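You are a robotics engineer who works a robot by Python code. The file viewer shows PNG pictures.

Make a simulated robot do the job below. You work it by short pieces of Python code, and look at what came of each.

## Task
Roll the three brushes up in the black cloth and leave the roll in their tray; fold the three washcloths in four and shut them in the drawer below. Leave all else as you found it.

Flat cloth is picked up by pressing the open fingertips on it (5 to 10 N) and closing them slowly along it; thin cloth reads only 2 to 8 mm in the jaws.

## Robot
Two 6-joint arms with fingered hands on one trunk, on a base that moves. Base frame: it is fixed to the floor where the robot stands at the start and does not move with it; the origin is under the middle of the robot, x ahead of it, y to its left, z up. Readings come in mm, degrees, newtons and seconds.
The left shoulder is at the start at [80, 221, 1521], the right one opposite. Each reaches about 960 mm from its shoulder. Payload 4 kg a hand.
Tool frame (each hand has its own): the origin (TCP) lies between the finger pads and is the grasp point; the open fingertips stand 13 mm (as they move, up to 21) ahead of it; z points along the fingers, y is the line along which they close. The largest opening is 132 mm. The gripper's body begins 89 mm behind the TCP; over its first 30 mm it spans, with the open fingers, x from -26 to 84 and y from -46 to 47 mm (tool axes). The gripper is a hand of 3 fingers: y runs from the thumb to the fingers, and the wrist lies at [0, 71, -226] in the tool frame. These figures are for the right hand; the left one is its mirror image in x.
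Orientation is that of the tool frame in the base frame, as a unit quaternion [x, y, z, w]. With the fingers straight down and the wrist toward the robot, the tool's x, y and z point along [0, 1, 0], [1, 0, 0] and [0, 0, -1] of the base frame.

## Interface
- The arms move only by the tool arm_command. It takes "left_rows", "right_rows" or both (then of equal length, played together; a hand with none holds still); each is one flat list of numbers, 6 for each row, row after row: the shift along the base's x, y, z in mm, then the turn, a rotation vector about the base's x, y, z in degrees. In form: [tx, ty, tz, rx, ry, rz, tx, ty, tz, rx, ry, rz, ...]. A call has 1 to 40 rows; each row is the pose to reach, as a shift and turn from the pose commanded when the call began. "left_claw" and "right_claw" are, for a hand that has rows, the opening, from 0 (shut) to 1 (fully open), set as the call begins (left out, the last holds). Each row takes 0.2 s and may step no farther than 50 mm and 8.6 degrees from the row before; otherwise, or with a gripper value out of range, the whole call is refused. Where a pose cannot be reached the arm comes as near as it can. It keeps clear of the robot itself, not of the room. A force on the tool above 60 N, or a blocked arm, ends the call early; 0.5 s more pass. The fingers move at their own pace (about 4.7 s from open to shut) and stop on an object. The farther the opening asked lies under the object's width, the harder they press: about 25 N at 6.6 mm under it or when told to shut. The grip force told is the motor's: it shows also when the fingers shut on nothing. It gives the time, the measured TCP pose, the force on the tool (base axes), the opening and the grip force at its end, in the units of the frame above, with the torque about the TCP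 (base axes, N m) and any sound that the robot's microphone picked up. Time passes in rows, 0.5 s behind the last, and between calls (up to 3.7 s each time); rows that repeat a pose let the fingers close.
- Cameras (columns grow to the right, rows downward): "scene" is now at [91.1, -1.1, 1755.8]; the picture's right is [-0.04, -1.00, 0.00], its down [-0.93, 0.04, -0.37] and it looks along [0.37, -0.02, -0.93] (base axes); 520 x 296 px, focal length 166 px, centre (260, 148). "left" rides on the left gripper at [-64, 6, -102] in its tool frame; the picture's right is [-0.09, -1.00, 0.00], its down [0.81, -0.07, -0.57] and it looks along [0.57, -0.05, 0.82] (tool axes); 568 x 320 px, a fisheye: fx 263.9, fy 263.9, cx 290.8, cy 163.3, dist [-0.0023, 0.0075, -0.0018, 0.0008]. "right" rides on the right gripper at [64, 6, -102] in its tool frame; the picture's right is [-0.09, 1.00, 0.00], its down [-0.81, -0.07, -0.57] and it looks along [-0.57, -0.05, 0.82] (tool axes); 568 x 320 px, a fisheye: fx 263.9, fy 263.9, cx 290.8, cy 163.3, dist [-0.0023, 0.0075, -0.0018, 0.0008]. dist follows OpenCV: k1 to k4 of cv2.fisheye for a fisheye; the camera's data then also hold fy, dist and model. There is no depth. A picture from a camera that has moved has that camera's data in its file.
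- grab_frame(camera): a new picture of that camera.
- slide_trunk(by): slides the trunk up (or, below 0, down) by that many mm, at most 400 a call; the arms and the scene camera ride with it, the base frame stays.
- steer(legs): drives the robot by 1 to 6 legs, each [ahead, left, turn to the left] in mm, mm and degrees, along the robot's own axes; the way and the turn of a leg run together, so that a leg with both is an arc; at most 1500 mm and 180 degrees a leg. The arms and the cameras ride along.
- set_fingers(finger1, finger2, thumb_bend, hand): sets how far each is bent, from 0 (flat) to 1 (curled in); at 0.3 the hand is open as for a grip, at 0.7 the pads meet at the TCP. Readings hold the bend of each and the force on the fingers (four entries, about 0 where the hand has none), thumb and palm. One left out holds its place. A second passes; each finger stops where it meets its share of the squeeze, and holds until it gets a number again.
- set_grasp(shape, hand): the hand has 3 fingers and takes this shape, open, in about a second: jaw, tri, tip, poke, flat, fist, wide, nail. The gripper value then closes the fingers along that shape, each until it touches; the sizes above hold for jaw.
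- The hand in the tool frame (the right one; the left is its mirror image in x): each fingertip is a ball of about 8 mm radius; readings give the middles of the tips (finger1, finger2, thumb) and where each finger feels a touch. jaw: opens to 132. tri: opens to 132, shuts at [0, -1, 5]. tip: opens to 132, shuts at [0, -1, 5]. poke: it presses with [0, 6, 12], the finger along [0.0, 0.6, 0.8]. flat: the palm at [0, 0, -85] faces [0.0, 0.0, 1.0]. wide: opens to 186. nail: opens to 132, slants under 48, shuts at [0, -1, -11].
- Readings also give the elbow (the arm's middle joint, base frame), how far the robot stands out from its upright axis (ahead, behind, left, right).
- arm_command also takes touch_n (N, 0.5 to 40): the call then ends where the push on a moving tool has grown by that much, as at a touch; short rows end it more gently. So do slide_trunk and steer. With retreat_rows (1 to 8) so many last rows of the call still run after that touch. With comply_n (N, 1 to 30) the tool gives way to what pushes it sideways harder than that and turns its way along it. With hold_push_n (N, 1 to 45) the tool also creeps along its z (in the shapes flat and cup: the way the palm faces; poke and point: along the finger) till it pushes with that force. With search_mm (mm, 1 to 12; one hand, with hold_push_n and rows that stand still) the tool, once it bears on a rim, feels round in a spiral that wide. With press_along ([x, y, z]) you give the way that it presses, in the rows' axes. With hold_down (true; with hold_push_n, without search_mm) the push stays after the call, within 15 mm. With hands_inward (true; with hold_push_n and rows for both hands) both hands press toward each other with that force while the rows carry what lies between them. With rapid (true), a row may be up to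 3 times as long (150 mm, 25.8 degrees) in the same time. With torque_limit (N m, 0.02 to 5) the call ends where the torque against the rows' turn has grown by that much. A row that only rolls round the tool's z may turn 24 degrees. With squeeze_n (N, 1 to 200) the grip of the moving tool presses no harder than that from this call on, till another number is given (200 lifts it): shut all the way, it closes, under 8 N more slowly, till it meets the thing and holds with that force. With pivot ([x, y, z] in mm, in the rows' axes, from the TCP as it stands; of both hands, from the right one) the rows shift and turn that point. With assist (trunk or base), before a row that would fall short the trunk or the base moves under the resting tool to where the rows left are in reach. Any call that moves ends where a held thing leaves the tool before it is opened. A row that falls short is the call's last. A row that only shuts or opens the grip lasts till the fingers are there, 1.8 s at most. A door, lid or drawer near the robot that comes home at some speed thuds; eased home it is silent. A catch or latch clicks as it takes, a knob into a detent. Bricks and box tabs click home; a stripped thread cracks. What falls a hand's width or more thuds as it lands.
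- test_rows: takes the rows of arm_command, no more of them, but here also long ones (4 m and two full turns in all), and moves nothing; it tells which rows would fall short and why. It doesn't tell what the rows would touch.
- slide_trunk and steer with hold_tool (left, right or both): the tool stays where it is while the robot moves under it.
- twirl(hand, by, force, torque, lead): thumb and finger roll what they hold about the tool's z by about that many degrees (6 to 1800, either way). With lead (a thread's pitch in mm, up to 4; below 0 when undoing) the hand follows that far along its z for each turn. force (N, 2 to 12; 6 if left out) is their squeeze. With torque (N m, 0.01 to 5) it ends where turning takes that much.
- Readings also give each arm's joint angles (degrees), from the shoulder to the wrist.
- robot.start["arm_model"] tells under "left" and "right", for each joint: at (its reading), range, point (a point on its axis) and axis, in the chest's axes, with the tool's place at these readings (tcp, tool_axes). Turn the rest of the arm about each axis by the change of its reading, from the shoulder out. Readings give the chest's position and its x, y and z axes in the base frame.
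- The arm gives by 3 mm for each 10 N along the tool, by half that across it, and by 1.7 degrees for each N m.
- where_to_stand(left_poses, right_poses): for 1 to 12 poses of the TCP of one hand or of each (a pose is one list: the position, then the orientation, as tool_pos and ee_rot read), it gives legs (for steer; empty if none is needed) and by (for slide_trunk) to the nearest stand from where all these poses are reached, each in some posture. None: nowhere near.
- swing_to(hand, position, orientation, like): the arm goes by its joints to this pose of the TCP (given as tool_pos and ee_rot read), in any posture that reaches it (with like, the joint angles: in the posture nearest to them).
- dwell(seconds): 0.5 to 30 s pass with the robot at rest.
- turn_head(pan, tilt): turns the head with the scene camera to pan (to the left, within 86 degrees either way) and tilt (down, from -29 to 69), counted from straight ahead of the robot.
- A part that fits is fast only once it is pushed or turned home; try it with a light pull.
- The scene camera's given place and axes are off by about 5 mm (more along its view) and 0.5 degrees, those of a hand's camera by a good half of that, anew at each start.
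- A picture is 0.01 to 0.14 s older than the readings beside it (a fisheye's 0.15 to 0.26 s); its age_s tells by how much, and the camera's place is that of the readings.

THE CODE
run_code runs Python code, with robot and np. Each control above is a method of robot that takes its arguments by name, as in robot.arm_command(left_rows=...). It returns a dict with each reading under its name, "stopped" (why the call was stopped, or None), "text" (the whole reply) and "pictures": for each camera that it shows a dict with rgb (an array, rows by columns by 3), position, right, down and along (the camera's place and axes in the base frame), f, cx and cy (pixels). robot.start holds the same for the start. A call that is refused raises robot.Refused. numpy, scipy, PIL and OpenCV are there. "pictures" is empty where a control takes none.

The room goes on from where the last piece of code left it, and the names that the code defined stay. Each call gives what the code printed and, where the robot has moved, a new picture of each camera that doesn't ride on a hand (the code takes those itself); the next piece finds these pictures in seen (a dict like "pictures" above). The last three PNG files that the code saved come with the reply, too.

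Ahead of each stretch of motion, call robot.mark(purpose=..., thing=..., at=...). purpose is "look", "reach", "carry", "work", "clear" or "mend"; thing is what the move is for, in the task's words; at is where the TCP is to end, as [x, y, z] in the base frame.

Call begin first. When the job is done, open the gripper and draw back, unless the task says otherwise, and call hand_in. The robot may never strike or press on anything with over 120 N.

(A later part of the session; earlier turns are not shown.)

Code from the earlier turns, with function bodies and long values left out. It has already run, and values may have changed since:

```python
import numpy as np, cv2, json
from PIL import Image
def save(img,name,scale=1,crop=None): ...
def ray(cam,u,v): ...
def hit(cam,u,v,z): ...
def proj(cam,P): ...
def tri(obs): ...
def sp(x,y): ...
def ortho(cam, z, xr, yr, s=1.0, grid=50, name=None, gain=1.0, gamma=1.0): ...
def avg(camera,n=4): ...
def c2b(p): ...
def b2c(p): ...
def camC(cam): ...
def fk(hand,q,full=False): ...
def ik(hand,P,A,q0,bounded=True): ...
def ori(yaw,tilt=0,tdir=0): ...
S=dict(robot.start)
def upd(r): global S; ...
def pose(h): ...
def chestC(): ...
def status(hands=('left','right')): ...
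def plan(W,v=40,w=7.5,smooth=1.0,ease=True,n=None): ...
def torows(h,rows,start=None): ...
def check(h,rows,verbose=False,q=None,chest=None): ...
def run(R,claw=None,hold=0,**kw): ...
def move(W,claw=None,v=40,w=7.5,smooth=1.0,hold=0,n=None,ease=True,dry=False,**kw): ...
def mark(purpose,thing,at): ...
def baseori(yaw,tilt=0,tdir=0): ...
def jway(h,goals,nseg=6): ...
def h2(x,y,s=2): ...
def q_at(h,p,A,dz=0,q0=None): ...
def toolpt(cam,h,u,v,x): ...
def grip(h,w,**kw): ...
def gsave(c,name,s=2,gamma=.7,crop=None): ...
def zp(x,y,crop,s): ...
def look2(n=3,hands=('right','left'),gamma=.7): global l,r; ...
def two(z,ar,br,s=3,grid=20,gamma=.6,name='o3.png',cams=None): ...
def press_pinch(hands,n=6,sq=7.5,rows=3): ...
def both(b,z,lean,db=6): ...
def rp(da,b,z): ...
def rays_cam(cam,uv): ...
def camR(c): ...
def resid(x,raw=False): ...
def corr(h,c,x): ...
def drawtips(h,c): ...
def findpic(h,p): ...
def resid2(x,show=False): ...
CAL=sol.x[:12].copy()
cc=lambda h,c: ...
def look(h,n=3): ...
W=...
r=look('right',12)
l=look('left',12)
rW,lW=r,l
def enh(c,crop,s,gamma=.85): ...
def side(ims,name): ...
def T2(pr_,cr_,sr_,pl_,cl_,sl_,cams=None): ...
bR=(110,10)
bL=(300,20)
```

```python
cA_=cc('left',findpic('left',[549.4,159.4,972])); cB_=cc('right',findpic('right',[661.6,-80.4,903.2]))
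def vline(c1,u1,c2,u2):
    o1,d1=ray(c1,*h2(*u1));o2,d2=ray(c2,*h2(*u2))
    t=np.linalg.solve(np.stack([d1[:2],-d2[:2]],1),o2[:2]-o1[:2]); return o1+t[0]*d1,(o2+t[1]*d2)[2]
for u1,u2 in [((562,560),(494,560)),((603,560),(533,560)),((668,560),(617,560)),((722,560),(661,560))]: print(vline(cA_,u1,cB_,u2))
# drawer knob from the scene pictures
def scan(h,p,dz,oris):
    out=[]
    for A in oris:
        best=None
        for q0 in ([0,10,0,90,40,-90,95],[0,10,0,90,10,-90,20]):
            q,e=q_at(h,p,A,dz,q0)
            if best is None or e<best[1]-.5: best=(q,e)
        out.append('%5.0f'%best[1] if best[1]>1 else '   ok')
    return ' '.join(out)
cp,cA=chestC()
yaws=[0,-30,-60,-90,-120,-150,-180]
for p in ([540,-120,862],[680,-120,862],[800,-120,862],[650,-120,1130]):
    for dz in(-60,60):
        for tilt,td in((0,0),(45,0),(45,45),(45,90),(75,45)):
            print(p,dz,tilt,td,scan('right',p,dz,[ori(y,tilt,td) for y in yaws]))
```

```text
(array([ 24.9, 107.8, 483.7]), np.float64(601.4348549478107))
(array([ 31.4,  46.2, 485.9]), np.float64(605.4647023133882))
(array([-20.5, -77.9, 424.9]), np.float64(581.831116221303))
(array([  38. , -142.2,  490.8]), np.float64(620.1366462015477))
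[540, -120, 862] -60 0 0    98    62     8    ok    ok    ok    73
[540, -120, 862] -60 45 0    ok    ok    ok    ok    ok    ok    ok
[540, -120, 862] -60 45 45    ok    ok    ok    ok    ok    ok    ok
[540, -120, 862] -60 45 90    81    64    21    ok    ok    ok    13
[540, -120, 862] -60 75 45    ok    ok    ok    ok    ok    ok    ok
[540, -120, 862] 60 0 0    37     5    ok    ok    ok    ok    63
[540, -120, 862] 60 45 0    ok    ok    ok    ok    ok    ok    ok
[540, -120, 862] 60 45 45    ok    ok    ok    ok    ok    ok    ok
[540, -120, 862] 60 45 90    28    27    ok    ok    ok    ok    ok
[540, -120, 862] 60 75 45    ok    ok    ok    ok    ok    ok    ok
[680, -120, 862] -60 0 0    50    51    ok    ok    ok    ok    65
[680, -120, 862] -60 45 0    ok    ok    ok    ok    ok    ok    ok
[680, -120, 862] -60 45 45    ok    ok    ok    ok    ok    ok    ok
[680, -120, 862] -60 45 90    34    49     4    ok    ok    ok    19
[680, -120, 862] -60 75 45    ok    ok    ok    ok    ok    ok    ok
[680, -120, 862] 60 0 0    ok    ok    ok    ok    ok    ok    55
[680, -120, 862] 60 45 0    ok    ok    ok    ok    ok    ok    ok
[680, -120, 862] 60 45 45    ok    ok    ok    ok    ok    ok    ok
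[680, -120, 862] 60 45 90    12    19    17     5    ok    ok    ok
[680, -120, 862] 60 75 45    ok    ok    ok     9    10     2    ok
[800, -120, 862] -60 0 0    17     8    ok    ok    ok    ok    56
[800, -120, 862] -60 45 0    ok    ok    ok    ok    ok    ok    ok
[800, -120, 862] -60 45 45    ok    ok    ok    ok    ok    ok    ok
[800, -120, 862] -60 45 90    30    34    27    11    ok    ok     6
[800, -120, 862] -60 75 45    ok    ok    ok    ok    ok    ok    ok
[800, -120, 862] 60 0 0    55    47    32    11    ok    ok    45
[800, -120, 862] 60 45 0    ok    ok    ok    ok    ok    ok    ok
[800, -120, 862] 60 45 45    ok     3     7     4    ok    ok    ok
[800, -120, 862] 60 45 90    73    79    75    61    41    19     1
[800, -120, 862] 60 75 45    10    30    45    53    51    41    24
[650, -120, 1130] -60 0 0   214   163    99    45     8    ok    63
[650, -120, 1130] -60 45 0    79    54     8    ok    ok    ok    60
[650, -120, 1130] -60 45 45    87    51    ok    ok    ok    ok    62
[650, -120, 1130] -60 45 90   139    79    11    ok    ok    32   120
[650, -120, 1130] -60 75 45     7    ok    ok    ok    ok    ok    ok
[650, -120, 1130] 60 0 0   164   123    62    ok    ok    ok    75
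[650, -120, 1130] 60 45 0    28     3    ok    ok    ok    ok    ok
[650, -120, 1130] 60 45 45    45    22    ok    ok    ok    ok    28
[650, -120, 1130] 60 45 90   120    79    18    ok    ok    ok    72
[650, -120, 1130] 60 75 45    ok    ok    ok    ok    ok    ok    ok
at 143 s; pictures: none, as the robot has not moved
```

```python
mark('reach','beige washcloth',[835,-69,965])
upd(robot.steer(legs=[[65,0,0]])); upd(robot.slide_trunk(by=-35))
status()
look2(8,gamma=.8)
for c,n in((r,'r'),(l,'l')):
    print(n,[ (proj(c,P)).round(0) for P in ([954,-20,864],[840,-43,850],[934,170,846])])
```

```text
left p [833.7 190.3 965.3] y [-0.0, 1.0, -0.0] z [0.74, -0.0, -0.67] F [ 2.3 -0.9 -0.9] w 110.2 gf 0.0 ff [0.1, 0.0, 0.1, 0.1, 0.0, 0.1] q [8.3, 4.7, 0.0, 103.6, 48.7, -73.3, 64.0]
right p [834.1 -70.1 965.1] y [0.0, -1.0, -0.0] z [0.75, 0.0, -0.67] F [ 0.5 -0.7 -1. ] w 109.6 gf 0.0 ff [0.0, 0.0, 0.0, 0.0, 0.0, 0.0] q [-13.6, 5.8, 0.0, 102.2, 35.1, -58.9, 80.5]
t 145.8 stopped None chest [ 185.7  -18.3 1416. ]
r [array([241.,  70.]), array([269., 185.]), array([103., 119.])]
l [array([468.,  92.]), array([486., 190.]), array([311.,  89.])]
at 146 s; pictures: scene, r.png, l.png
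```

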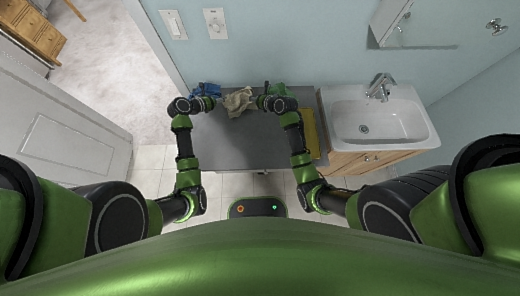

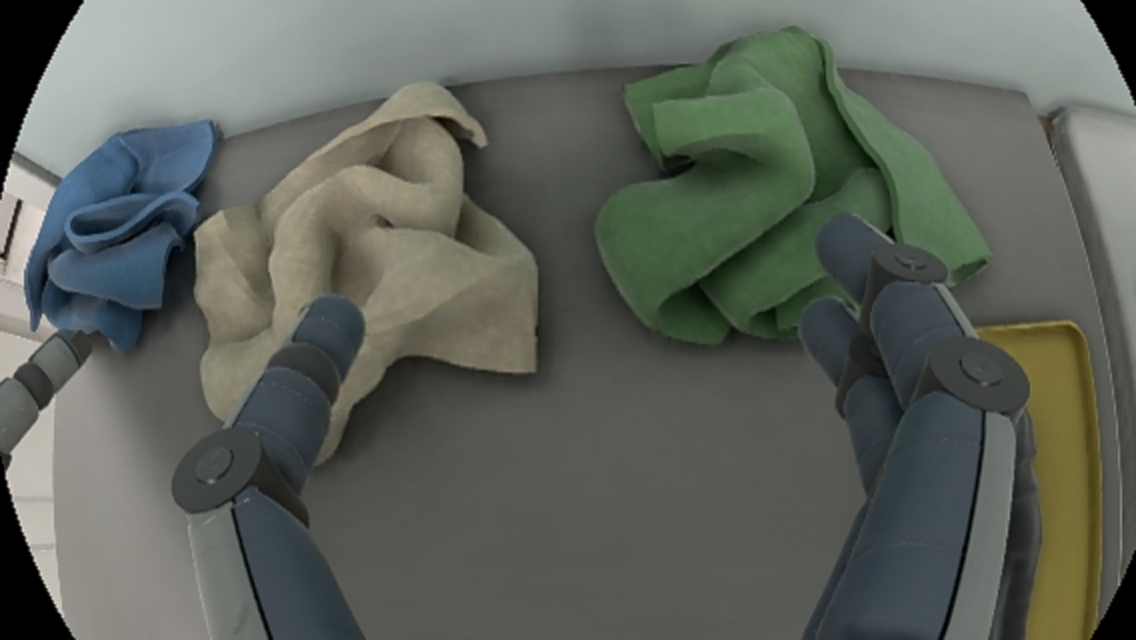

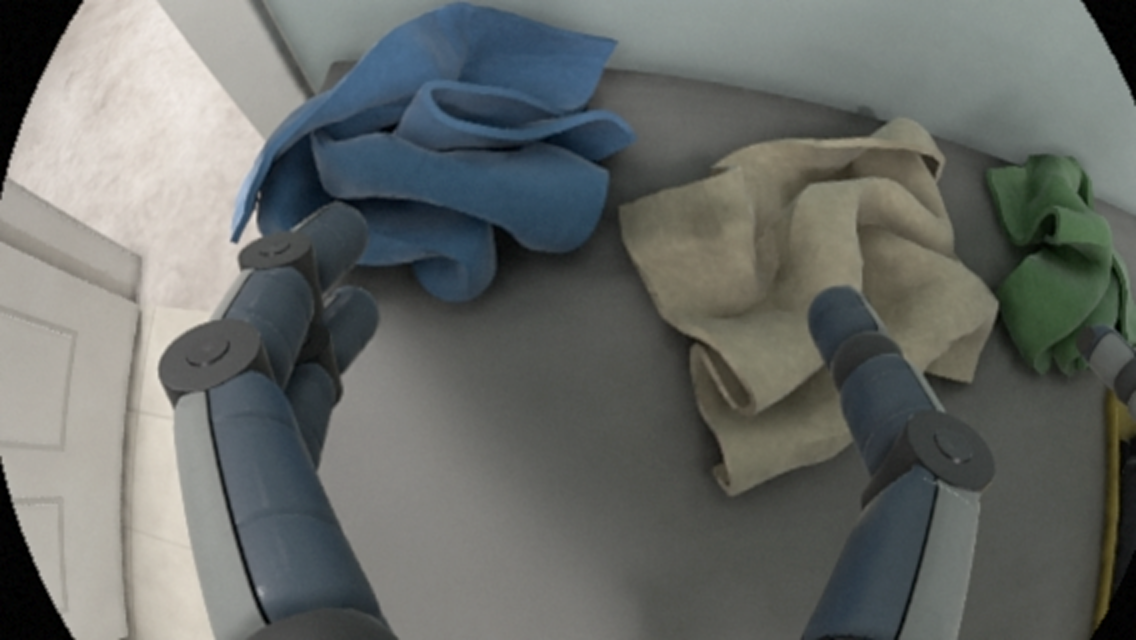

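```python
rW2,lW2=r,l
side([enh(r,(190,30,270,110),8),enh(l,(410,45,490,125),8)],'b.png')
side([enh(l,(300,60,400,180),6),enh(r,(90,85,170,190),6)],'b2.png')
print('C2',tri([(lW,*zp(738-706,192,bL,4)),(l,*h2(619,208))]))
print('C3',tri([(rW,*zp(562,143,bR,4)),(r,*h2(483,147)),(l,*h2(939,180))]))
print('C3',tri([(rW,*zp(562,143,bR,4)),(r,*h2(483,147))]))
```

```text
C2 (array([909.7, 172.7, 861.7]), [0.2, 0.2])
C3 (array([952.5, -20.5, 864.5]), [2.5, 2.1, 4.6])
C3 (array([953.5, -19.5, 859.3]), [0.2, 0.2])
at 146 s; pictures: b.png, b2.png
```

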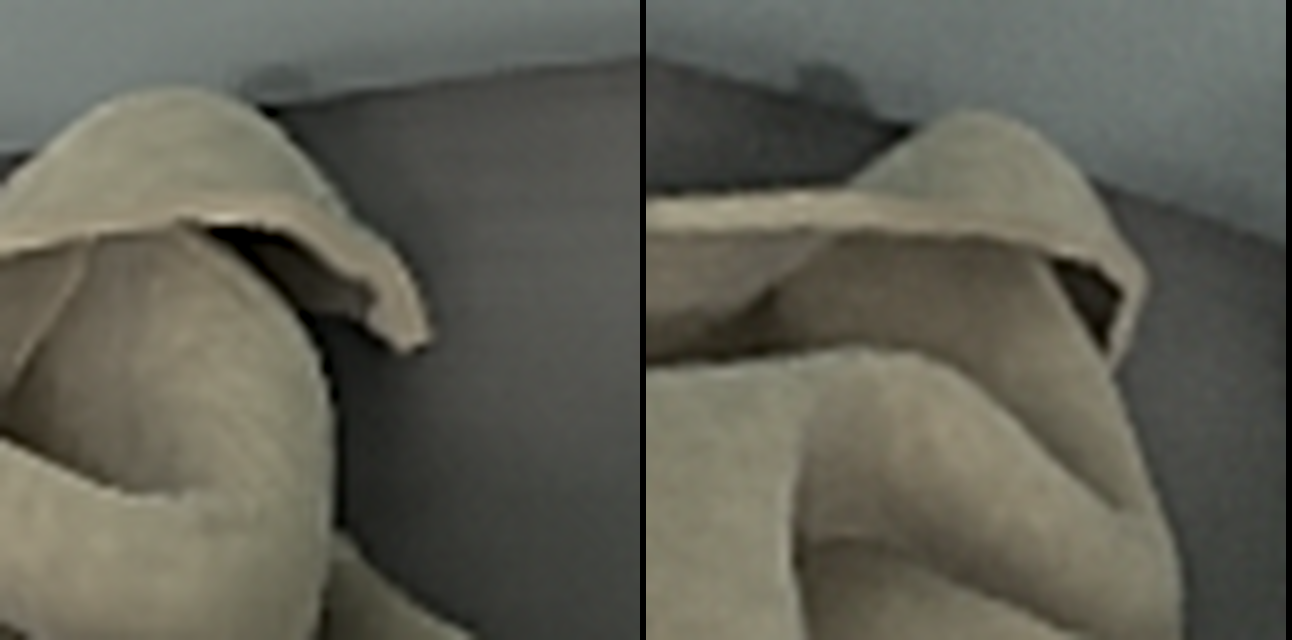

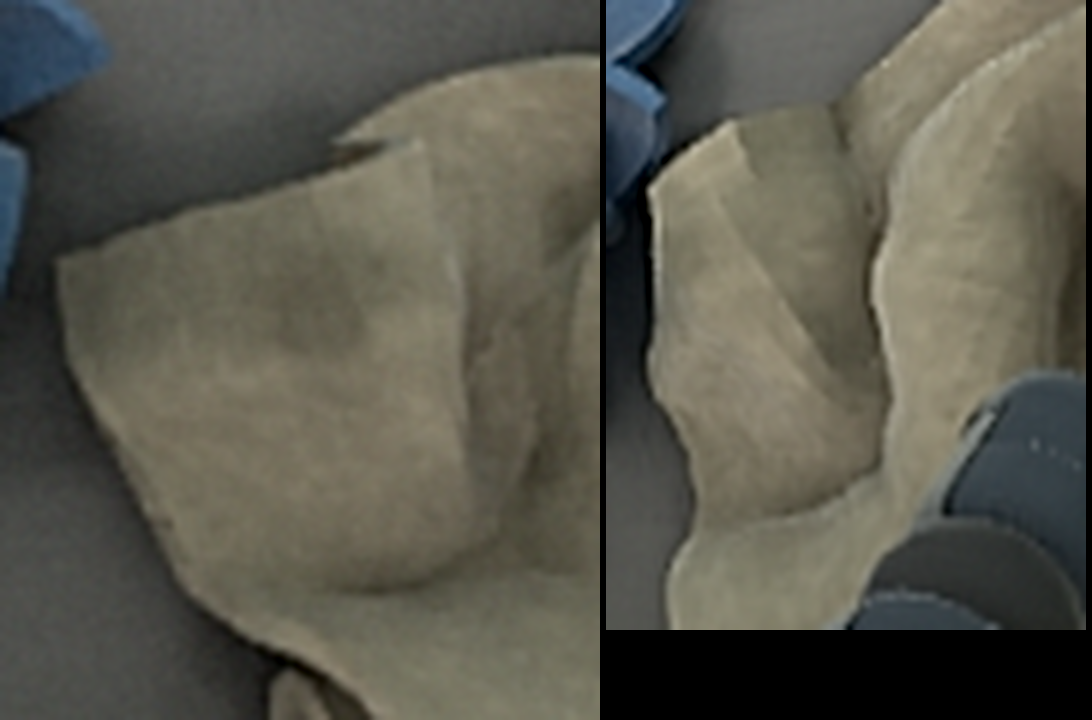

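```python
AC3=ori(-55,45,35)
tC3=np.array([963,-14,864.])
pre=tC3-48*AC3[:,2]
mark('reach','beige washcloth',tC3)
W={'right':[([900,-58,935],ori(-65,46,25)),(pre,AC3)],'left':[([790,215,975],ori(80,52,-25)),([760,235,985],ori(70,55,-45))]}
R_=move(W,dry=True,v=[12,10])
print(check('right',[(tC3,AC3)]))
run(R_,claw={'right':26,'left':60})
status()
look2(6,gamma=.8)
```

```text
IK right 0.0 [ -5.5  35.5   0.   48.2  57.7 -77.6  33.2] 13
IK left 0.0 [  28.9   11.9    0.    89.9   81.2 -112.4   48.3] 13
every row is in reach
left fingertips at the last pose, as now bent (base frame): [[670.0, 522.0, 969.0], [655.0, 518.0, 951.0], [638.0, 404.0, 1005.0]]
right fingertips at the last pose, as now bent (base frame): [[956.0, 238.0, 903.0], [945.0, 225.0, 885.0], [848.0, 306.0, 895.0]]
(6.3, array([ -7.4,  51.5,   0. ,  12.1,  63.7, -65.1,  15.6]))
NOTE: ["left joints allow a turn about the tool's z of: [0.0, -120.0]", "right joints allow a turn about the tool's z of: [110.0, -230.0]"]
left p [761.4 235.4 984.4] y [0.47, 0.81, -0.34] z [0.58, -0.58, -0.57] F [ 2.   2.1 -0.4] w 59.7 gf 0.2 ff [0.1, 0.1, 0.1, 0.0, 0.0, 0.1] q [28.9, 11.7, 0.0, 90.4, 81.2, -112.5, 48.3]
right p [935.4 -33.1 897.3] y [0.57, -0.82, -0.0] z [0.58, 0.41, -0.71] F [ 0.3 -0.2  0.4] w 24.9 gf 0.0 ff [0.0, 0.1, 0.0, 0.1, 0.0, 0.0] q [-5.5, 34.7, 0.0, 49.7, 57.7, -77.9, 33.5]
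t 149.7 stopped None chest [ 187.   -17.9 1416.1]
at 150 s; pictures: scene, r.png, l.png
```

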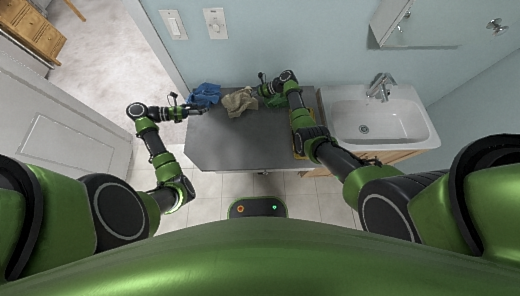

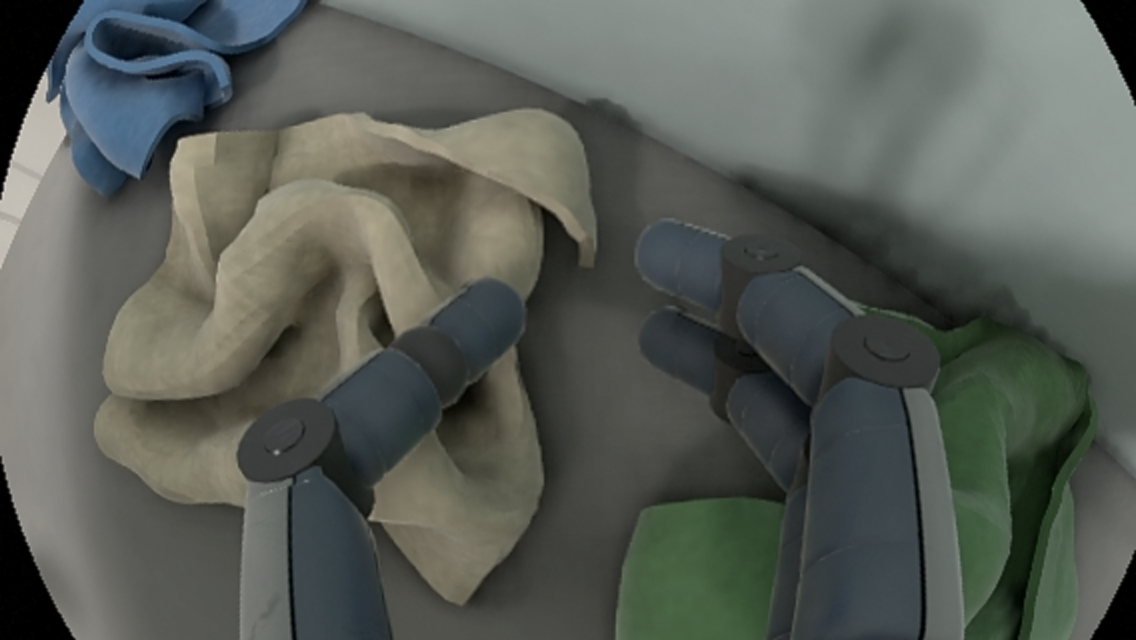

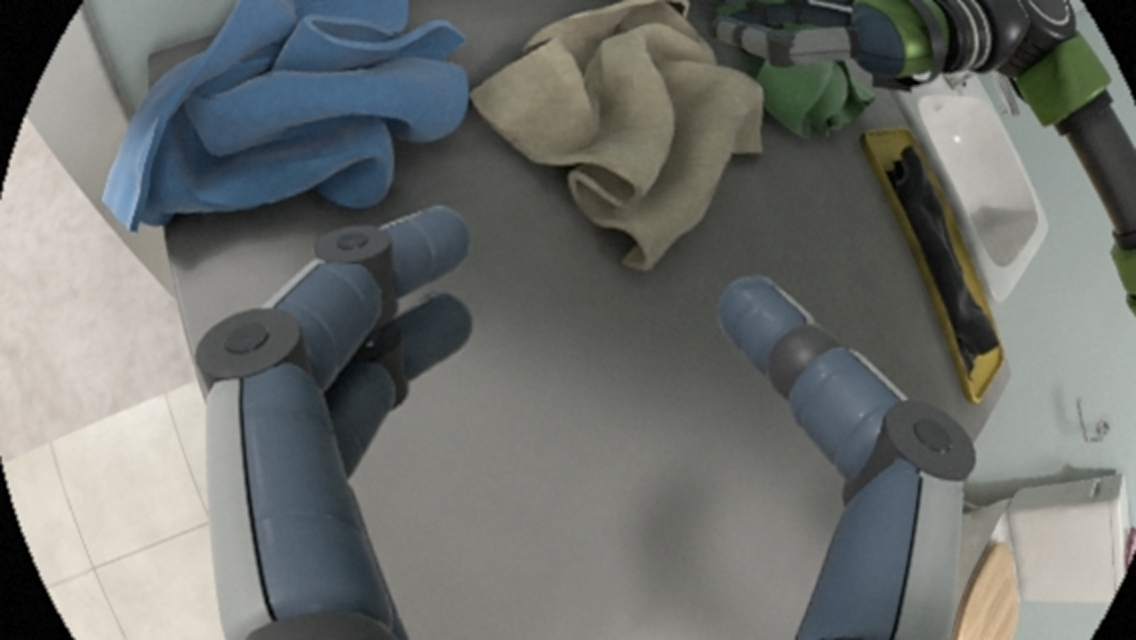

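```python
print(tri([(rW,*zp(562,143,bR,4)),(rW2,*zp(412,350,(190,30),8)),(r,*h2(586,267))]))
print(tri([(rW2,*zp(385,260,(190,30),8)),(r,*h2(575,215))]),tri([(rW2,*zp(300,225,(190,30),8)),(r,*h2(545,200))]),tri([(rW2,*zp(170,90,(190,30),8)),(r,*h2(560,115))]))
side([enh(r,(230,40,330,160),7)],'b.png')
for t in (45,50,55):
    A=ori(-58,t,32); print(t,check('right',[(np.array([964,-13,864.]),A)]))
```

```text
(array([955.3, -19.3, 856.9]), [0.5, 0.5, 0.9])
(array([966.6, -12.9, 862.5]), [3.2, 3.2]) (array([960.8,  -7.6, 880.3]), [2.6, 2.6]) (array([989.6,   9.7, 875.8]), [1.0, 1.0])
45 (1.5, array([ -7.8,  51.4,   0. ,  12.1,  64.7, -63. ,  16.9]))
50 (0.0, array([ -7.2,  48.9,   0. ,  14.2,  68.9, -62.7,  11.2]))
55 (0.0, array([ -6.7,  48.1,   0. ,  12.8,  74.2, -61.9,   3.4]))
at 150 s; pictures: b.png
```

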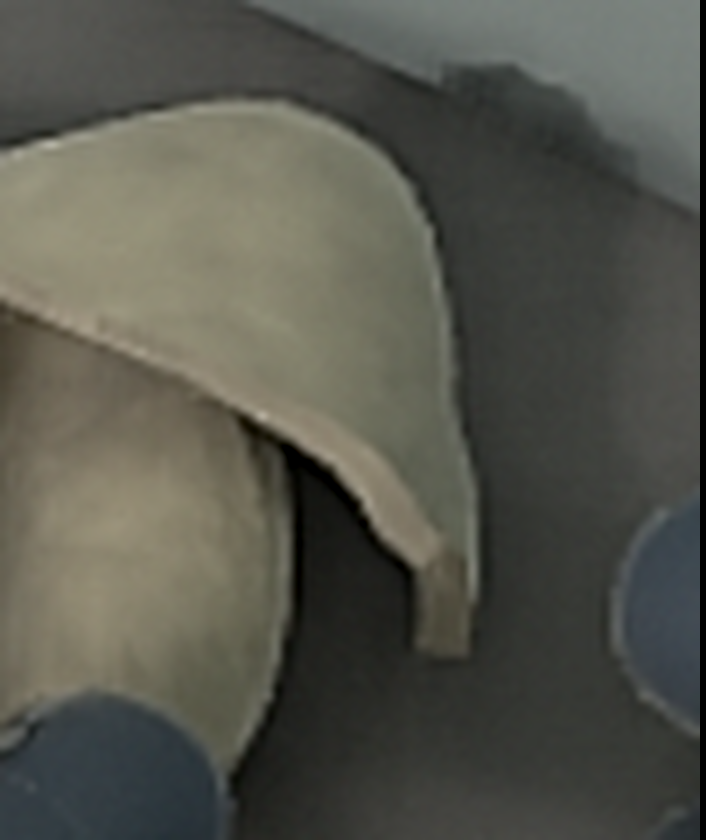

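```python
AC3=ori(-57,51,33)
pinch=np.array([965,-11,862.])
t1=pinch-5*AC3[:,2]+7*AC3[:,1]
move({'right':[(t1-26*AC3[:,2]+[0,0,-3],AC3),(t1,AC3)]},claw={'right':17},v=[12,8],smooth=.5)
status(['right'])
look2(4,hands=['right'],gamma=.8)
```

```text
NOTE: ["right joints allow a turn about the tool's z of: [110.0, -220.0]"]
right p [965.9 -19.6 864.2] y [0.54, -0.84, 0.0] z [0.65, 0.42, -0.63] F [0.5 0.  0.1] w 17.1 gf 0.0 ff [0.0, 0.0, 0.0, 0.0, 0.0, 0.1] q [-6.2, 49.3, 0.0, 13.1, 69.5, -63.8, 8.6]
t 151.6 stopped None chest [ 187.2  -17.7 1416.6]
at 152 s; pictures: scene, r.png
```

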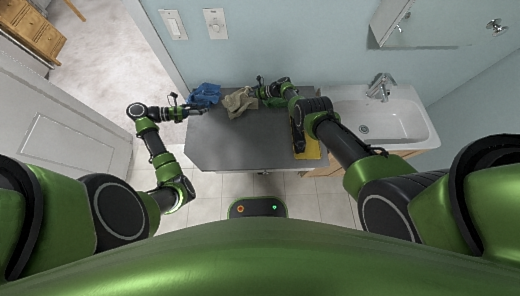

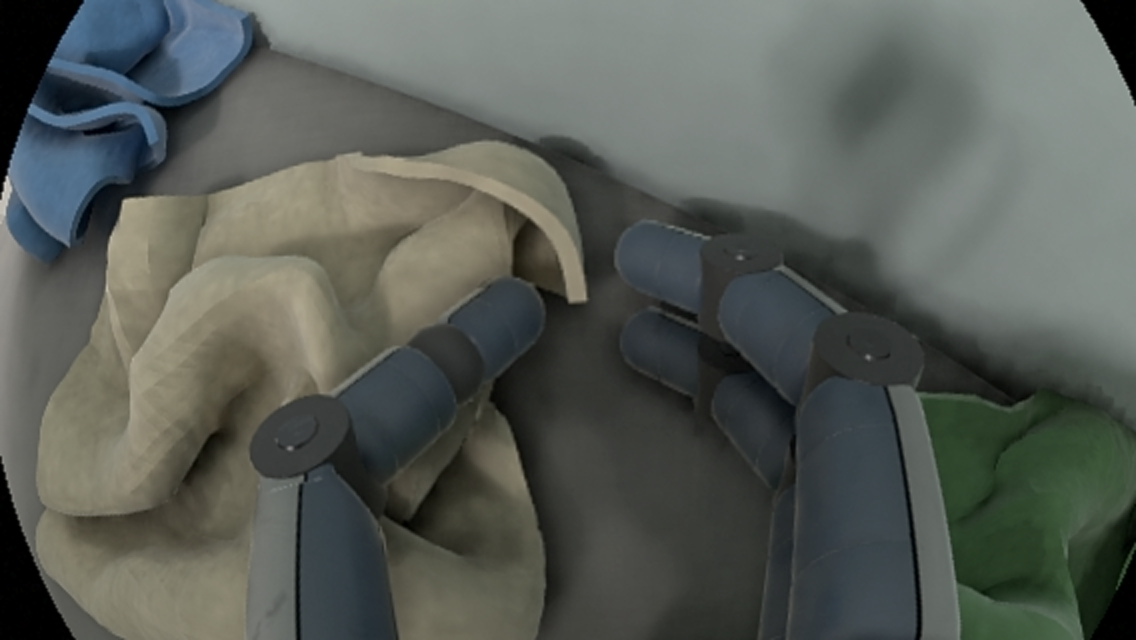

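```python
p,A=pose('right')
d=13*A[:,0]+11*A[:,2]-1*A[:,1]
R_={'right':[(p+d*f,A) for f in(.35,.7,1,1,1)]}
print(d,robot.test_rows(right_rows=torows('right',R_['right']))['text'])
upd(robot.steer(legs=[[30,0,0]],hold_tool='right'))
p,A=pose('right')
run({'right':[(p+d*f,A) for f in(.4,.8,1)]})
grip('right',0,squeeze_n=15)
status(); print(S['right_fingertips'])
look2(4,hands=['right'],gamma=.8)
```

```text
[13.5  9.9  3.2] right hand would fall short: row 1, 2, 3, 4, 5 (row 1: the arm is stretched; short by 5.0 mm and 0.0 degrees; the last pose is in reach with the trunk moved by -150.0 mm; with assist the robot looks for a place from which the rows are in reach)
right fingertips at the last pose, as now bent (base frame): [[951.0, 300.0, 875.0], [941.0, 288.0, 857.0], [919.0, 314.0, 867.0]]
NOTE: ["right joints allow a turn about the tool's z of: [110.0, -220.0]"]
NOTE: ['left_mean force: [1.48, 2.01, -0.52]', 'right_mean force: [0.6, -0.21, -0.02]', "right joints allow a turn about the tool's z of: [110.0, -220.0]"]
left p [790.2 235.  984.5] y [0.47, 0.81, -0.34] z [0.58, -0.58, -0.57] F [ 2.2  1.5 -0.5] w 59.7 gf 0.0 ff [0.1, 0.0, 0.0, 0.0, 0.1, 0.0] q [28.8, 11.7, 0.0, 90.5, 81.2, -112.5, 48.4]
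right p [976.1 -10.  868.4] y [0.54, -0.84, 0.0] z [0.65, 0.42, -0.63] F [ 0.4 -0.6 -0.1] w 0.0 gf 14.9 ff [0.1, 0.1, 0.0, 0.1, 0.0, 0.0] q [-7.3, 37.3, 0.0, 37.2, 64.7, -67.5, 21.4]
t 156.5 stopped None chest [ 215.8  -17.7 1415.8]
[[11.7, 6.3, 5.7], [-12.3, 5.7, 6.6], [0.5, -11.8, 4.7]]
at 157 s; pictures: scene, r.png
```

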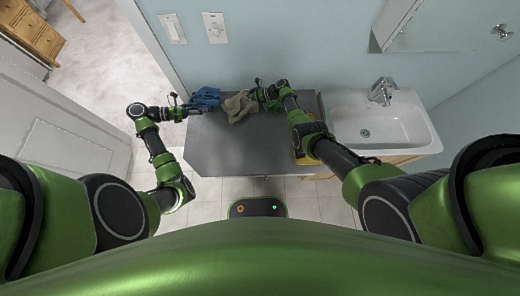

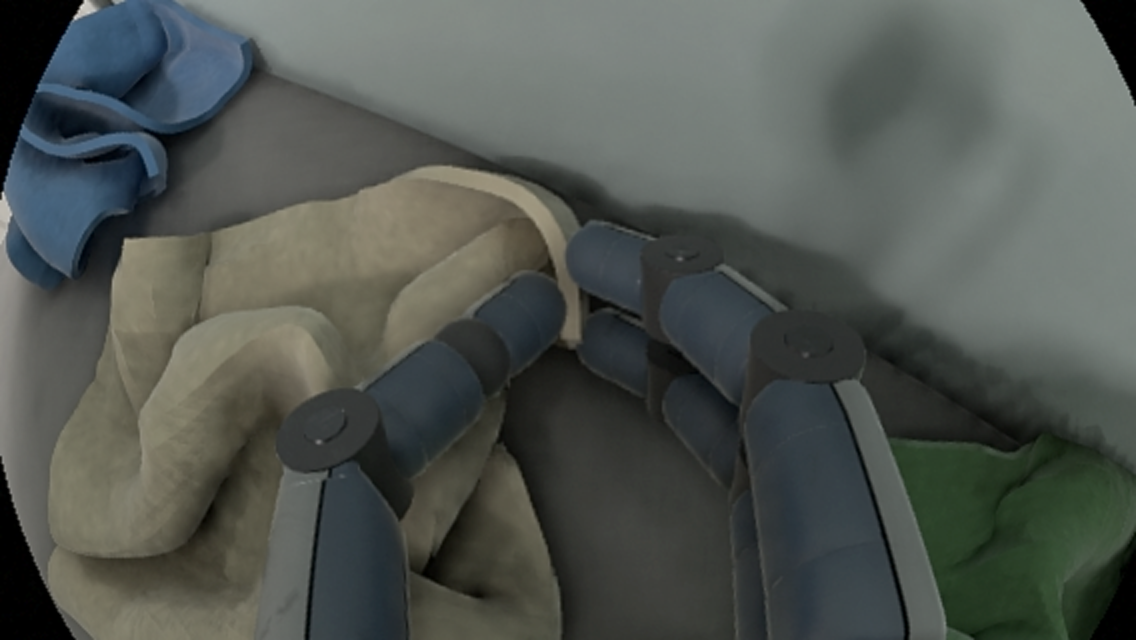

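```python
p,A=pose('right')
AH=ori(-52,58,5)
W={'right':[(p+[-15,5,40],A),([900,0,1010],ori(-56,54,22)),([770,-40,1100],AH)],
   'left':[([785,240,982],ori(72,55,-45)),([730,255,960],ori(78,58,-50)),([640,250,935],ori(85,62,-50))]}
R_=move(W,dry=True,v=[18,30,34])
check('right',R_['right'],True)[0],check('left',R_['left'],False)
```

```text
IK right 0.0 [-21.9   3.7   0.  129.9  22.4 -92.8  66.1] 13
IK left 26.8 [  44.    -8.4    0.    98.7   91.4 -115.    53. ] 13
left hand would fall short: row 7, 8, 9, 10, 11, 12, 13 (row 7: joint 5 at its end (1 is at the shoulder); short by 15.0 mm and 2.0 degrees; the last pose is in reach with the trunk moved by -250.0 mm; with assist the robot looks for a place from which the rows are in reach)
left fingertips at the last pose, as now bent (base frame): [[542.0, 472.0, 917.0], [526.0, 462.0, 902.0], [527.0, 408.0, 958.0]]
right fingertips at the last pose, as now bent (base frame): [[753.0, 213.0, 1109.0], [749.0, 197.0, 1092.0], [740.0, 216.0, 1093.0]]
   [973.1  -9.1 876.2] [ -7.5  36.3   0.   40.1  64.  -68.3  23.4] 0.0
   [967.3  -7.1 891.7] [ -7.8  33.5   0.   47.8  62.3 -70.3  28.2] 0.0
   [959.1  -5.4 909.5] [ -8.2  30.4   0.   56.2  60.3 -71.9  33. ] 0.0
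   [947.6  -3.9 930.7] [ -9.   26.9   0.   65.5  57.5 -73.3  38.2] 0.0
   [933.4  -2.8 954.3] [-10.1  23.4   0.   75.   54.1 -74.5  43.3] 0.0
   [919.1  -1.6 978.2] [-11.3  20.6   0.   83.2  50.7 -75.7  47.7] 0.0
   [ 903.    -1.9 1001. ] [-12.6  18.1   0.   90.9  47.1 -77.3  51.7] 0.0
   [ 882.5   -5.7 1021.2] [-13.8  15.3   0.   98.7  43.  -79.4  55.4] 0.0
   [ 858.1  -12.9 1039. ] [-15.2  12.3   0.  106.5  38.5 -82.   58.5] 0.0
   [ 832.9  -20.6 1056.5] [-16.8   9.4   0.  113.8  33.9 -84.9  61.2] 0.0
   [ 807.7  -28.4 1073.9] [-18.6   6.9   0.  120.6  29.4 -87.9  63.4] 0.0
   [ 782.6  -36.1 1091.3] [-20.7   4.7   0.  126.9  24.7 -91.1  65.3] 0.0
   [ 770.  -40. 1100.] [-21.9   3.7   0.  129.9  22.4 -92.8  66.1] 0.0
at 157 s; pictures: scene
```

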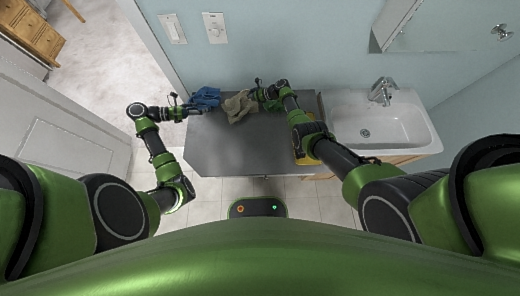

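```python
AW=ori(68,78,-22)
W={'right':[(p+[-15,5,40],A),([900,0,1010],ori(-56,54,22)),([800,-20,1100],AH)],
   'left':[([770,225,982],ori(72,58,-38)),([690,190,965],ori(70,68,-28)),([600,140,945],AW)]}
R_=plan(W,v=[18,30,34]); print([check(h,R_[h]) for h in R_])
if max(check(h,R_[h])[0] for h in R_)<5:
    mark('carry','beige washcloth',[800,-20,1200])
    run(R_)
    if not S['stopped']: upd(robot.slide_trunk(by=100))
    status(); print(S['right_fingertips'])
    look2(4,gamma=.8)
    s=look('scene',5); gsave(s,'s.png',7,.9,(190,50,330,180))
```

```text
[(0.0, array([-23. ,   8.5,   0. , 123.8,  21.6, -91.3,  66.4])), (0.0, array([ 33.6, -33.7,   0. , 114.7,  80. , -94.7,  -2.2]))]
NOTE: ["left hand out of reach, approached as far as the arm can: row 10 (row 10: the arm would meet the robot's body; short by 22.0 mm and 3.0 degrees)", "left joints allow a turn about the tool's z of: [20.0, 0.0]", "right joints allow a turn about the tool's z of: [80.0, -250.0]"]
left p [ 648.9  167.3 1056.1] y [0.4, 0.91, -0.07] z [0.86, -0.41, -0.31] F [ 3.7 -0.1 -0.5] w 59.7 gf 0.1 ff [0.0, 0.1, 0.0, 0.0, 0.1, 0.0] q [32.3, -23.9, 0.0, 114.1, 79.1, -98.2, 13.4]
right p [ 835.5  -12.6 1168.2] y [0.41, -0.84, 0.36] z [0.81, 0.16, -0.56] F [ 1.  -0.4 -1. ] w 0.0 gf 14.8 ff [0.0, 0.0, 0.0, 0.0, 0.1, 0.0] q [-18.7, 10.7, 0.0, 114.5, 30.6, -85.7, 62.6]
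t 161.7 stopped None chest [ 214.   -18.1 1515.4]
[[11.7, 6.3, 5.7], [-12.3, 5.7, 6.6], [0.3, -10.3, 5.4]]
at 163 s; pictures: scene, r.png, l.png, s.png
```

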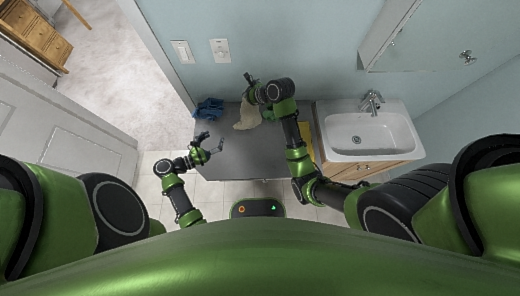

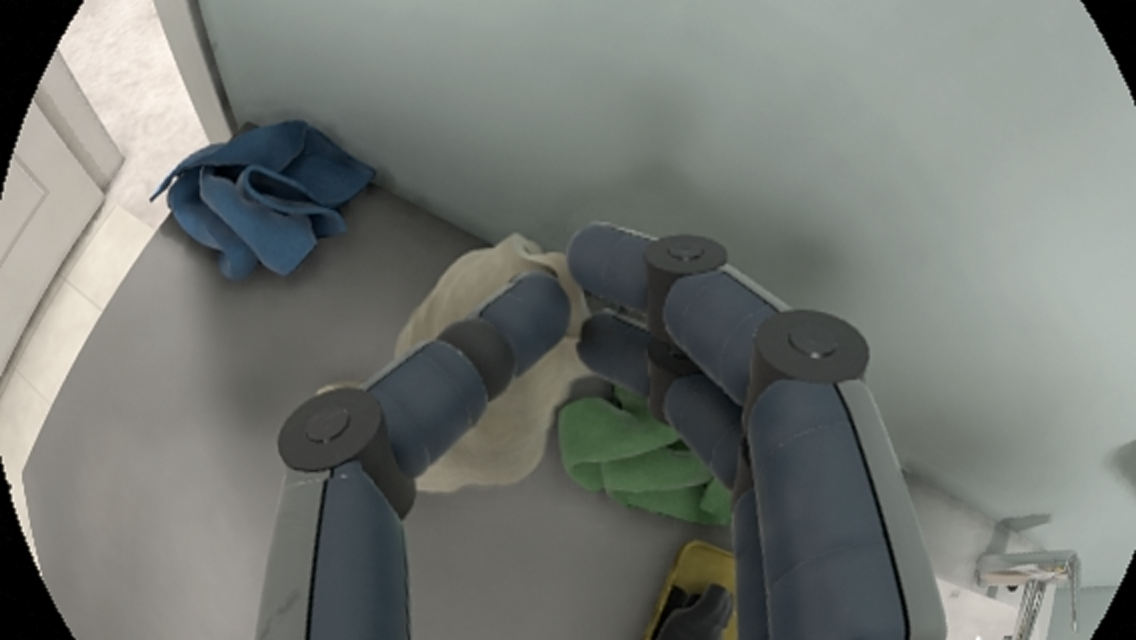

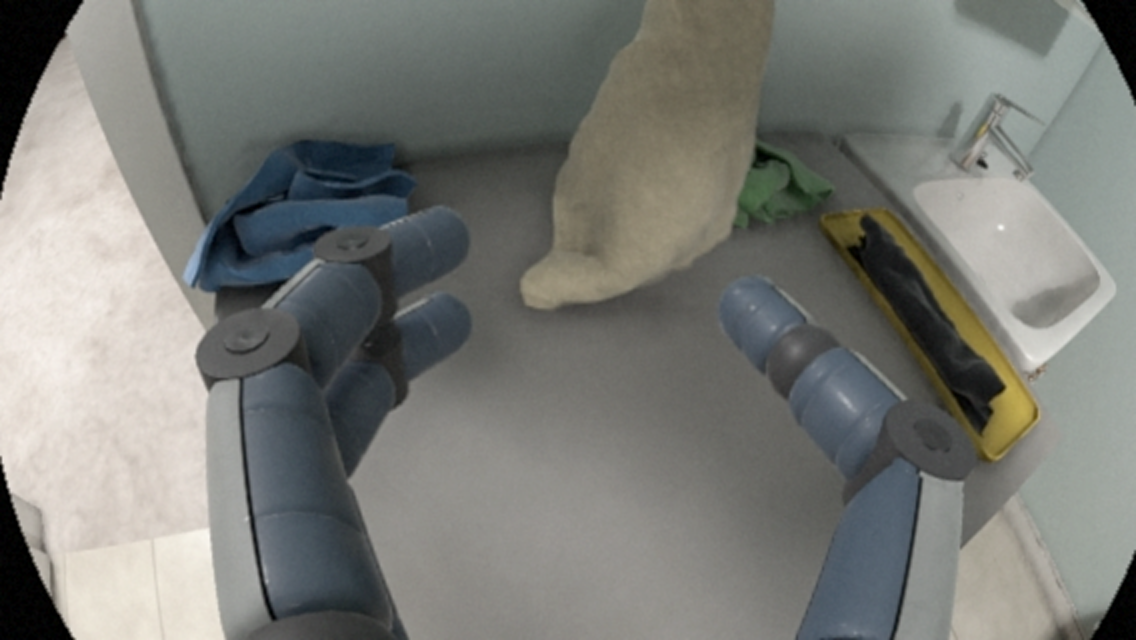

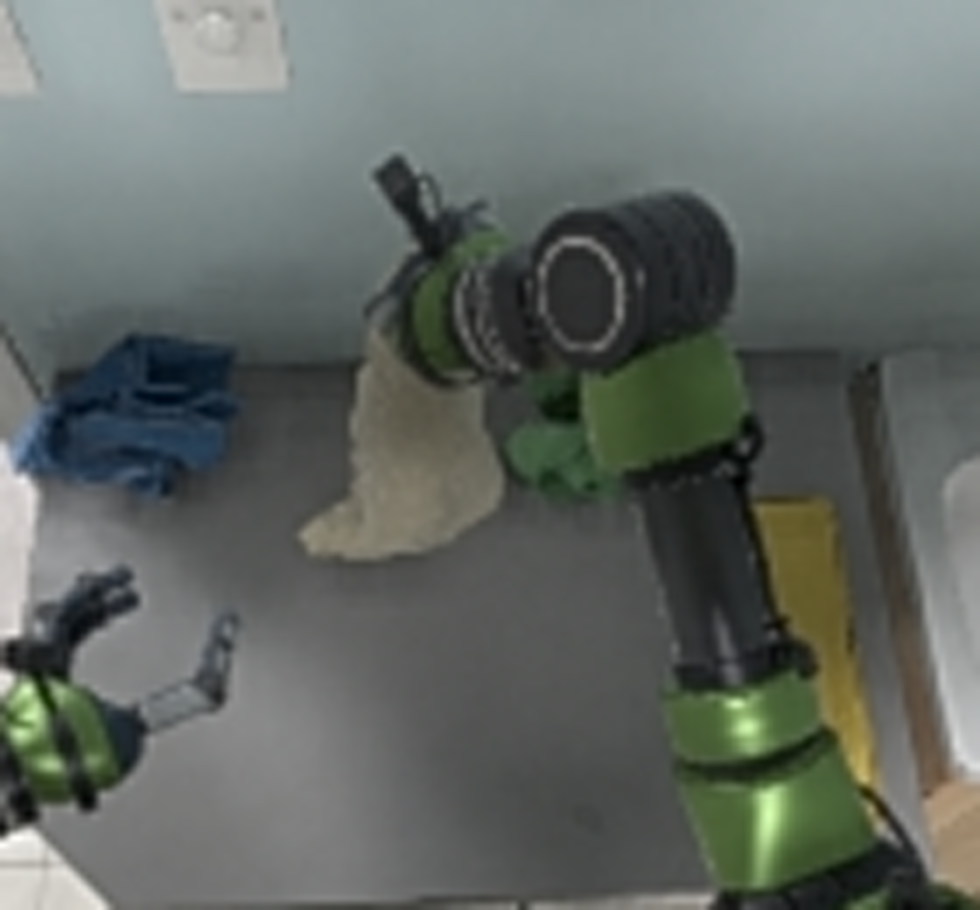

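```python
def test(W,**kw):
    R=plan(W,**kw)
    t=robot.test_rows(**{h+'_rows':torows(h,R[h]) for h in R})['text']
    t=[x for x in t.split('\n') if 'fingertips' not in x]
    return R,t
def go(W,claw=None,v=40,w=7.5,smooth=1.0,hold=0,n=None,ease=True,**kw):
    R,t=test(W,v=v,w=w,smooth=smooth,ease=ease,n=n)
    if t!=['every row is in reach']:
        print(t); raise Exception('not in reach')
    return run(R,claw,hold,**kw)
for P_ in ([740,-30,1240],[760,-30,1240]):
  for o in [(-150,45,60),(-140,45,50),(-150,55,45),(-160,55,50),(-170,60,60)]:
    R_,t=test({'right':[(P_,ori(*o))]}); print(P_,o,check('right',R_['right']),t[0][:130])
```

```text
[740, -30, 1240] (-150, 45, 60) (7.9, array([ -8.2,   1.4,   0. , 132.2,  40.1, -59.4, 172. ])) right hand would fall short: row 17 (row 17: joint 6 at its end (1 is at the shoulder); short by 3.0 mm and 3.0 degrees; another p
[740, -30, 1240] (-140, 45, 50) (0.0, array([-10.7,  -0.1,   0. , 134. ,  39.8, -57.5, 159.5])) every row is in reach
[740, -30, 1240] (-150, 55, 45) (0.0, array([-13. ,  -7.6,   0. , 134.5,  37.2, -38.7, 163.2])) every row is in reach
[740, -30, 1240] (-160, 55, 50) (14.0, array([-10.4,  -7.6,   0. , 133.1,  39.3, -38.8, 172. ])) right hand would fall short: row 18 (row 18: joint 6 at its end (1 is at the shoulder); short by 6.0 mm and 6.0 degrees; another p
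[740, -30, 1240] (-170, 60, 60) (35.4, array([ -5. ,  -8.5,   0. , 127.9,  56.7, -36.4, 172. ])) right hand would fall short: row 18, 19, 20 (row 18: joint 6 at its end (1 is at the shoulder); short by 7.0 mm and 7.0 degrees; a
[760, -30, 1240] (-150, 45, 60) (6.2, array([ -8. ,   4.3,   0. , 129. ,  40.1, -59.5, 172. ])) every row is in reach
[760, -30, 1240] (-140, 45, 50) (0.0, array([-10. ,   2.7,   0. , 130.8,  40.6, -57.4, 158.7])) every row is in reach
[760, -30, 1240] (-150, 55, 45) (0.0, array([-12.2,  -4.7,   0. , 131.5,  38.4, -39.2, 162.4])) every row is in reach
[760, -30, 1240] (-160, 55, 50) (13.1, array([ -9.9,  -4.5,   0. , 130.2,  39.5, -39.3, 172. ])) right hand would fall short: row 18 (row 18: joint 6 at its end (1 is at the shoulder); short by 5.0 mm and 5.0 degrees; another p
[760, -30, 1240] (-170, 60, 60) (35.2, array([ -4.8,  -5.3,   0. , 124.9,  56.8, -36.8, 172. ])) right hand would fall short: row 18, 19, 20 (row 18: joint 6 at its end (1 is at the shoulder); short by 5.0 mm and 7.0 degrees; a
at 165 s; pictures: scene
```

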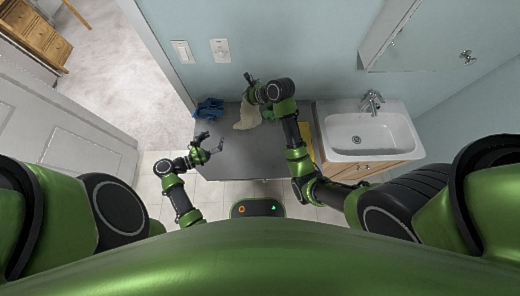

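```python
mark('work','beige washcloth',[810,-15,1245])
go({'right':[([825,-14,1225],ori(-85,50,25)),([810,-15,1245],ori(-140,45,50))]},v=25,w=7)
status()
look2(4,gamma=.8)
s=look('scene',5); gsave(s,'s.png',7,.9,(190,50,330,180))
```

```text
NOTE: ["right joints allow a turn about the tool's z of: [10.0, -100.0]"]
left p [ 648.6  167.1 1056.7] y [0.4, 0.91, -0.07] z [0.86, -0.41, -0.31] F [ 3.5 -0.2 -0.4] w 59.7 gf 0.1 ff [0.0, 0.0, 0.0, 0.0, 0.0, 0.0] q [32.3, -23.9, 0.0, 114.2, 79.1, -98.2, 13.5]
right p [ 809.5  -14.5 1245.7] y [-0.58, -0.42, -0.69] z [0.45, 0.54, -0.71] F [ 0.3 -0.2  0.5] w 0.0 gf 14.9 ff [0.0, 0.0, 0.0, 0.1, 0.0, 0.0] q [-11.0, 10.0, 0.0, 122.8, 39.8, -56.5, 159.0]
t 168.9 stopped None chest [ 213.8  -18.4 1515.4]
at 170 s; pictures: scene, r.png, l.png, s.png
```

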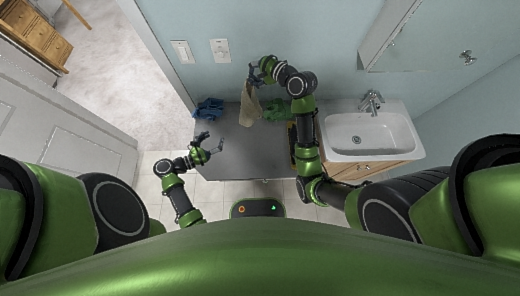

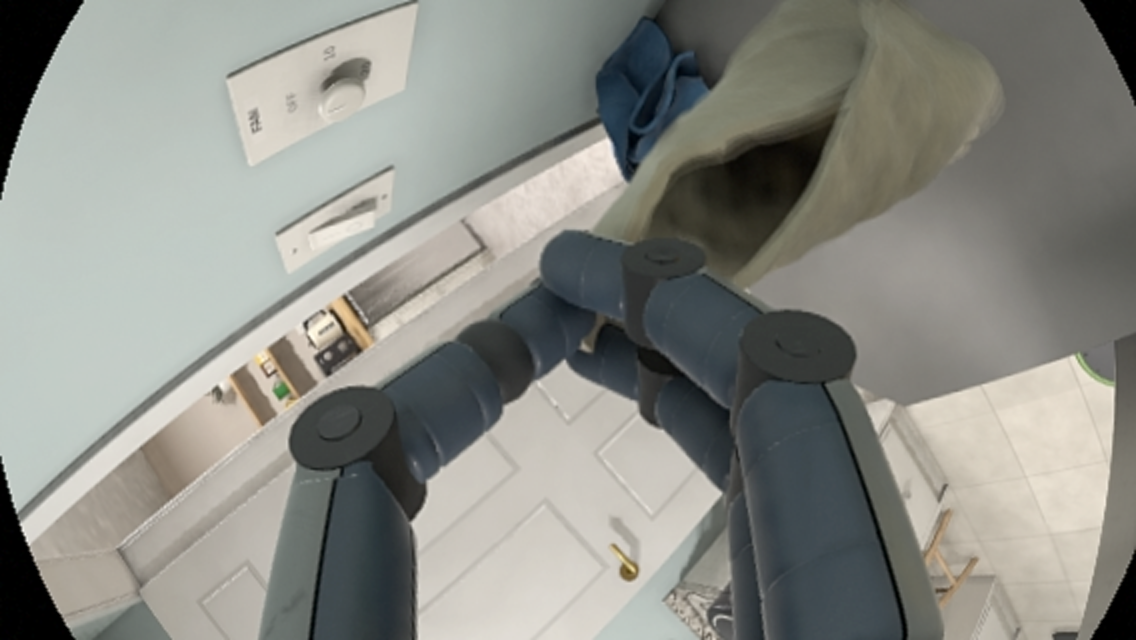

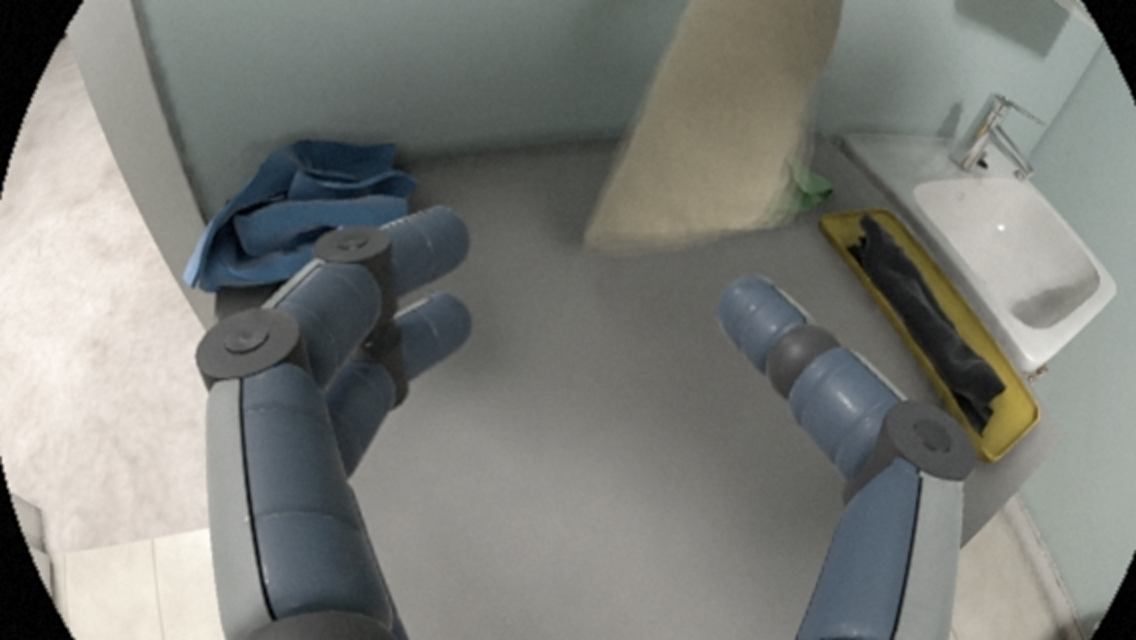

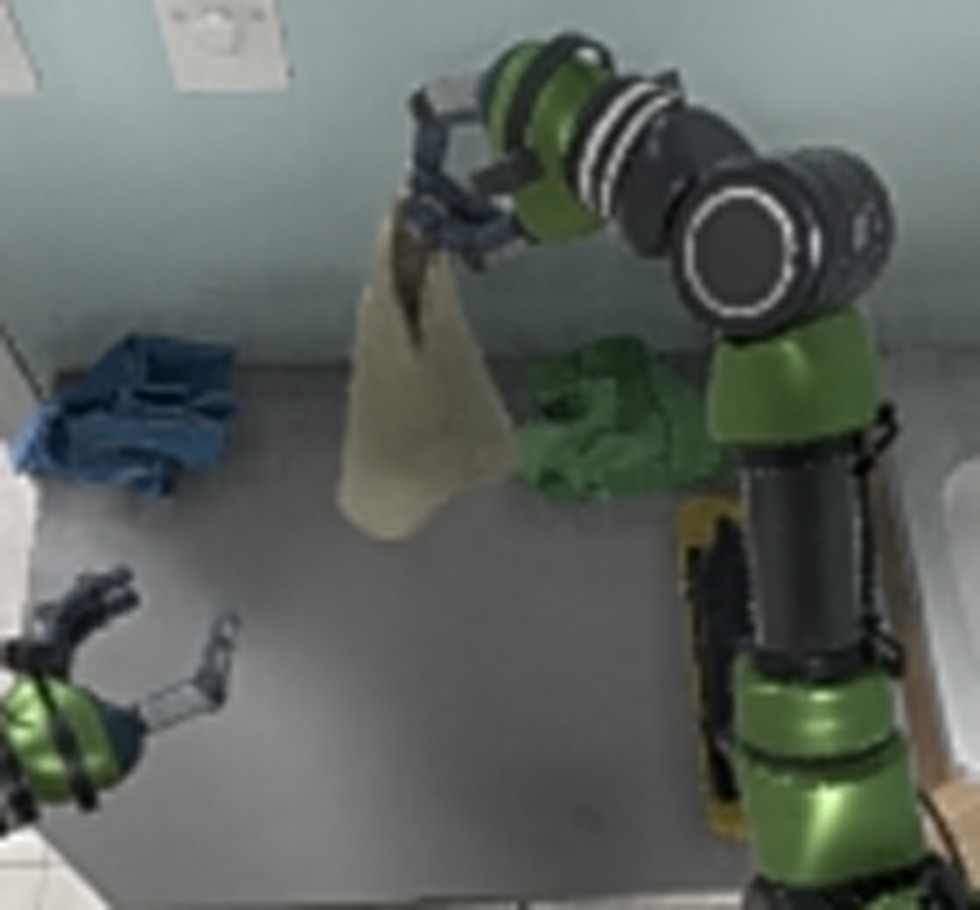

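```python
print(S['right_fingertips'])
upd(robot.dwell(seconds=1.0)); print(S['right_fingertips'],S['right_finger_force'])
look2(2,gamma=.8)
s=look('scene',4)
side([enh(r,(280,0,520,200),3),enh(l,(260,0,450,150),3.5)],'b.png')
side([enh(s,(225,60,280,135),12)],'s.png')
```

```text
[[12.4, 0.9, 3.4], [-12.3, 3.1, 4.9], [0.0, -5.0, 3.4]]
[[12.4, 0.9, 3.4], [-12.3, 3.1, 4.9], [0.0, -5.0, 3.4]] 15.0
at 176 s; pictures: scene, l.png, b.png, s.png
```

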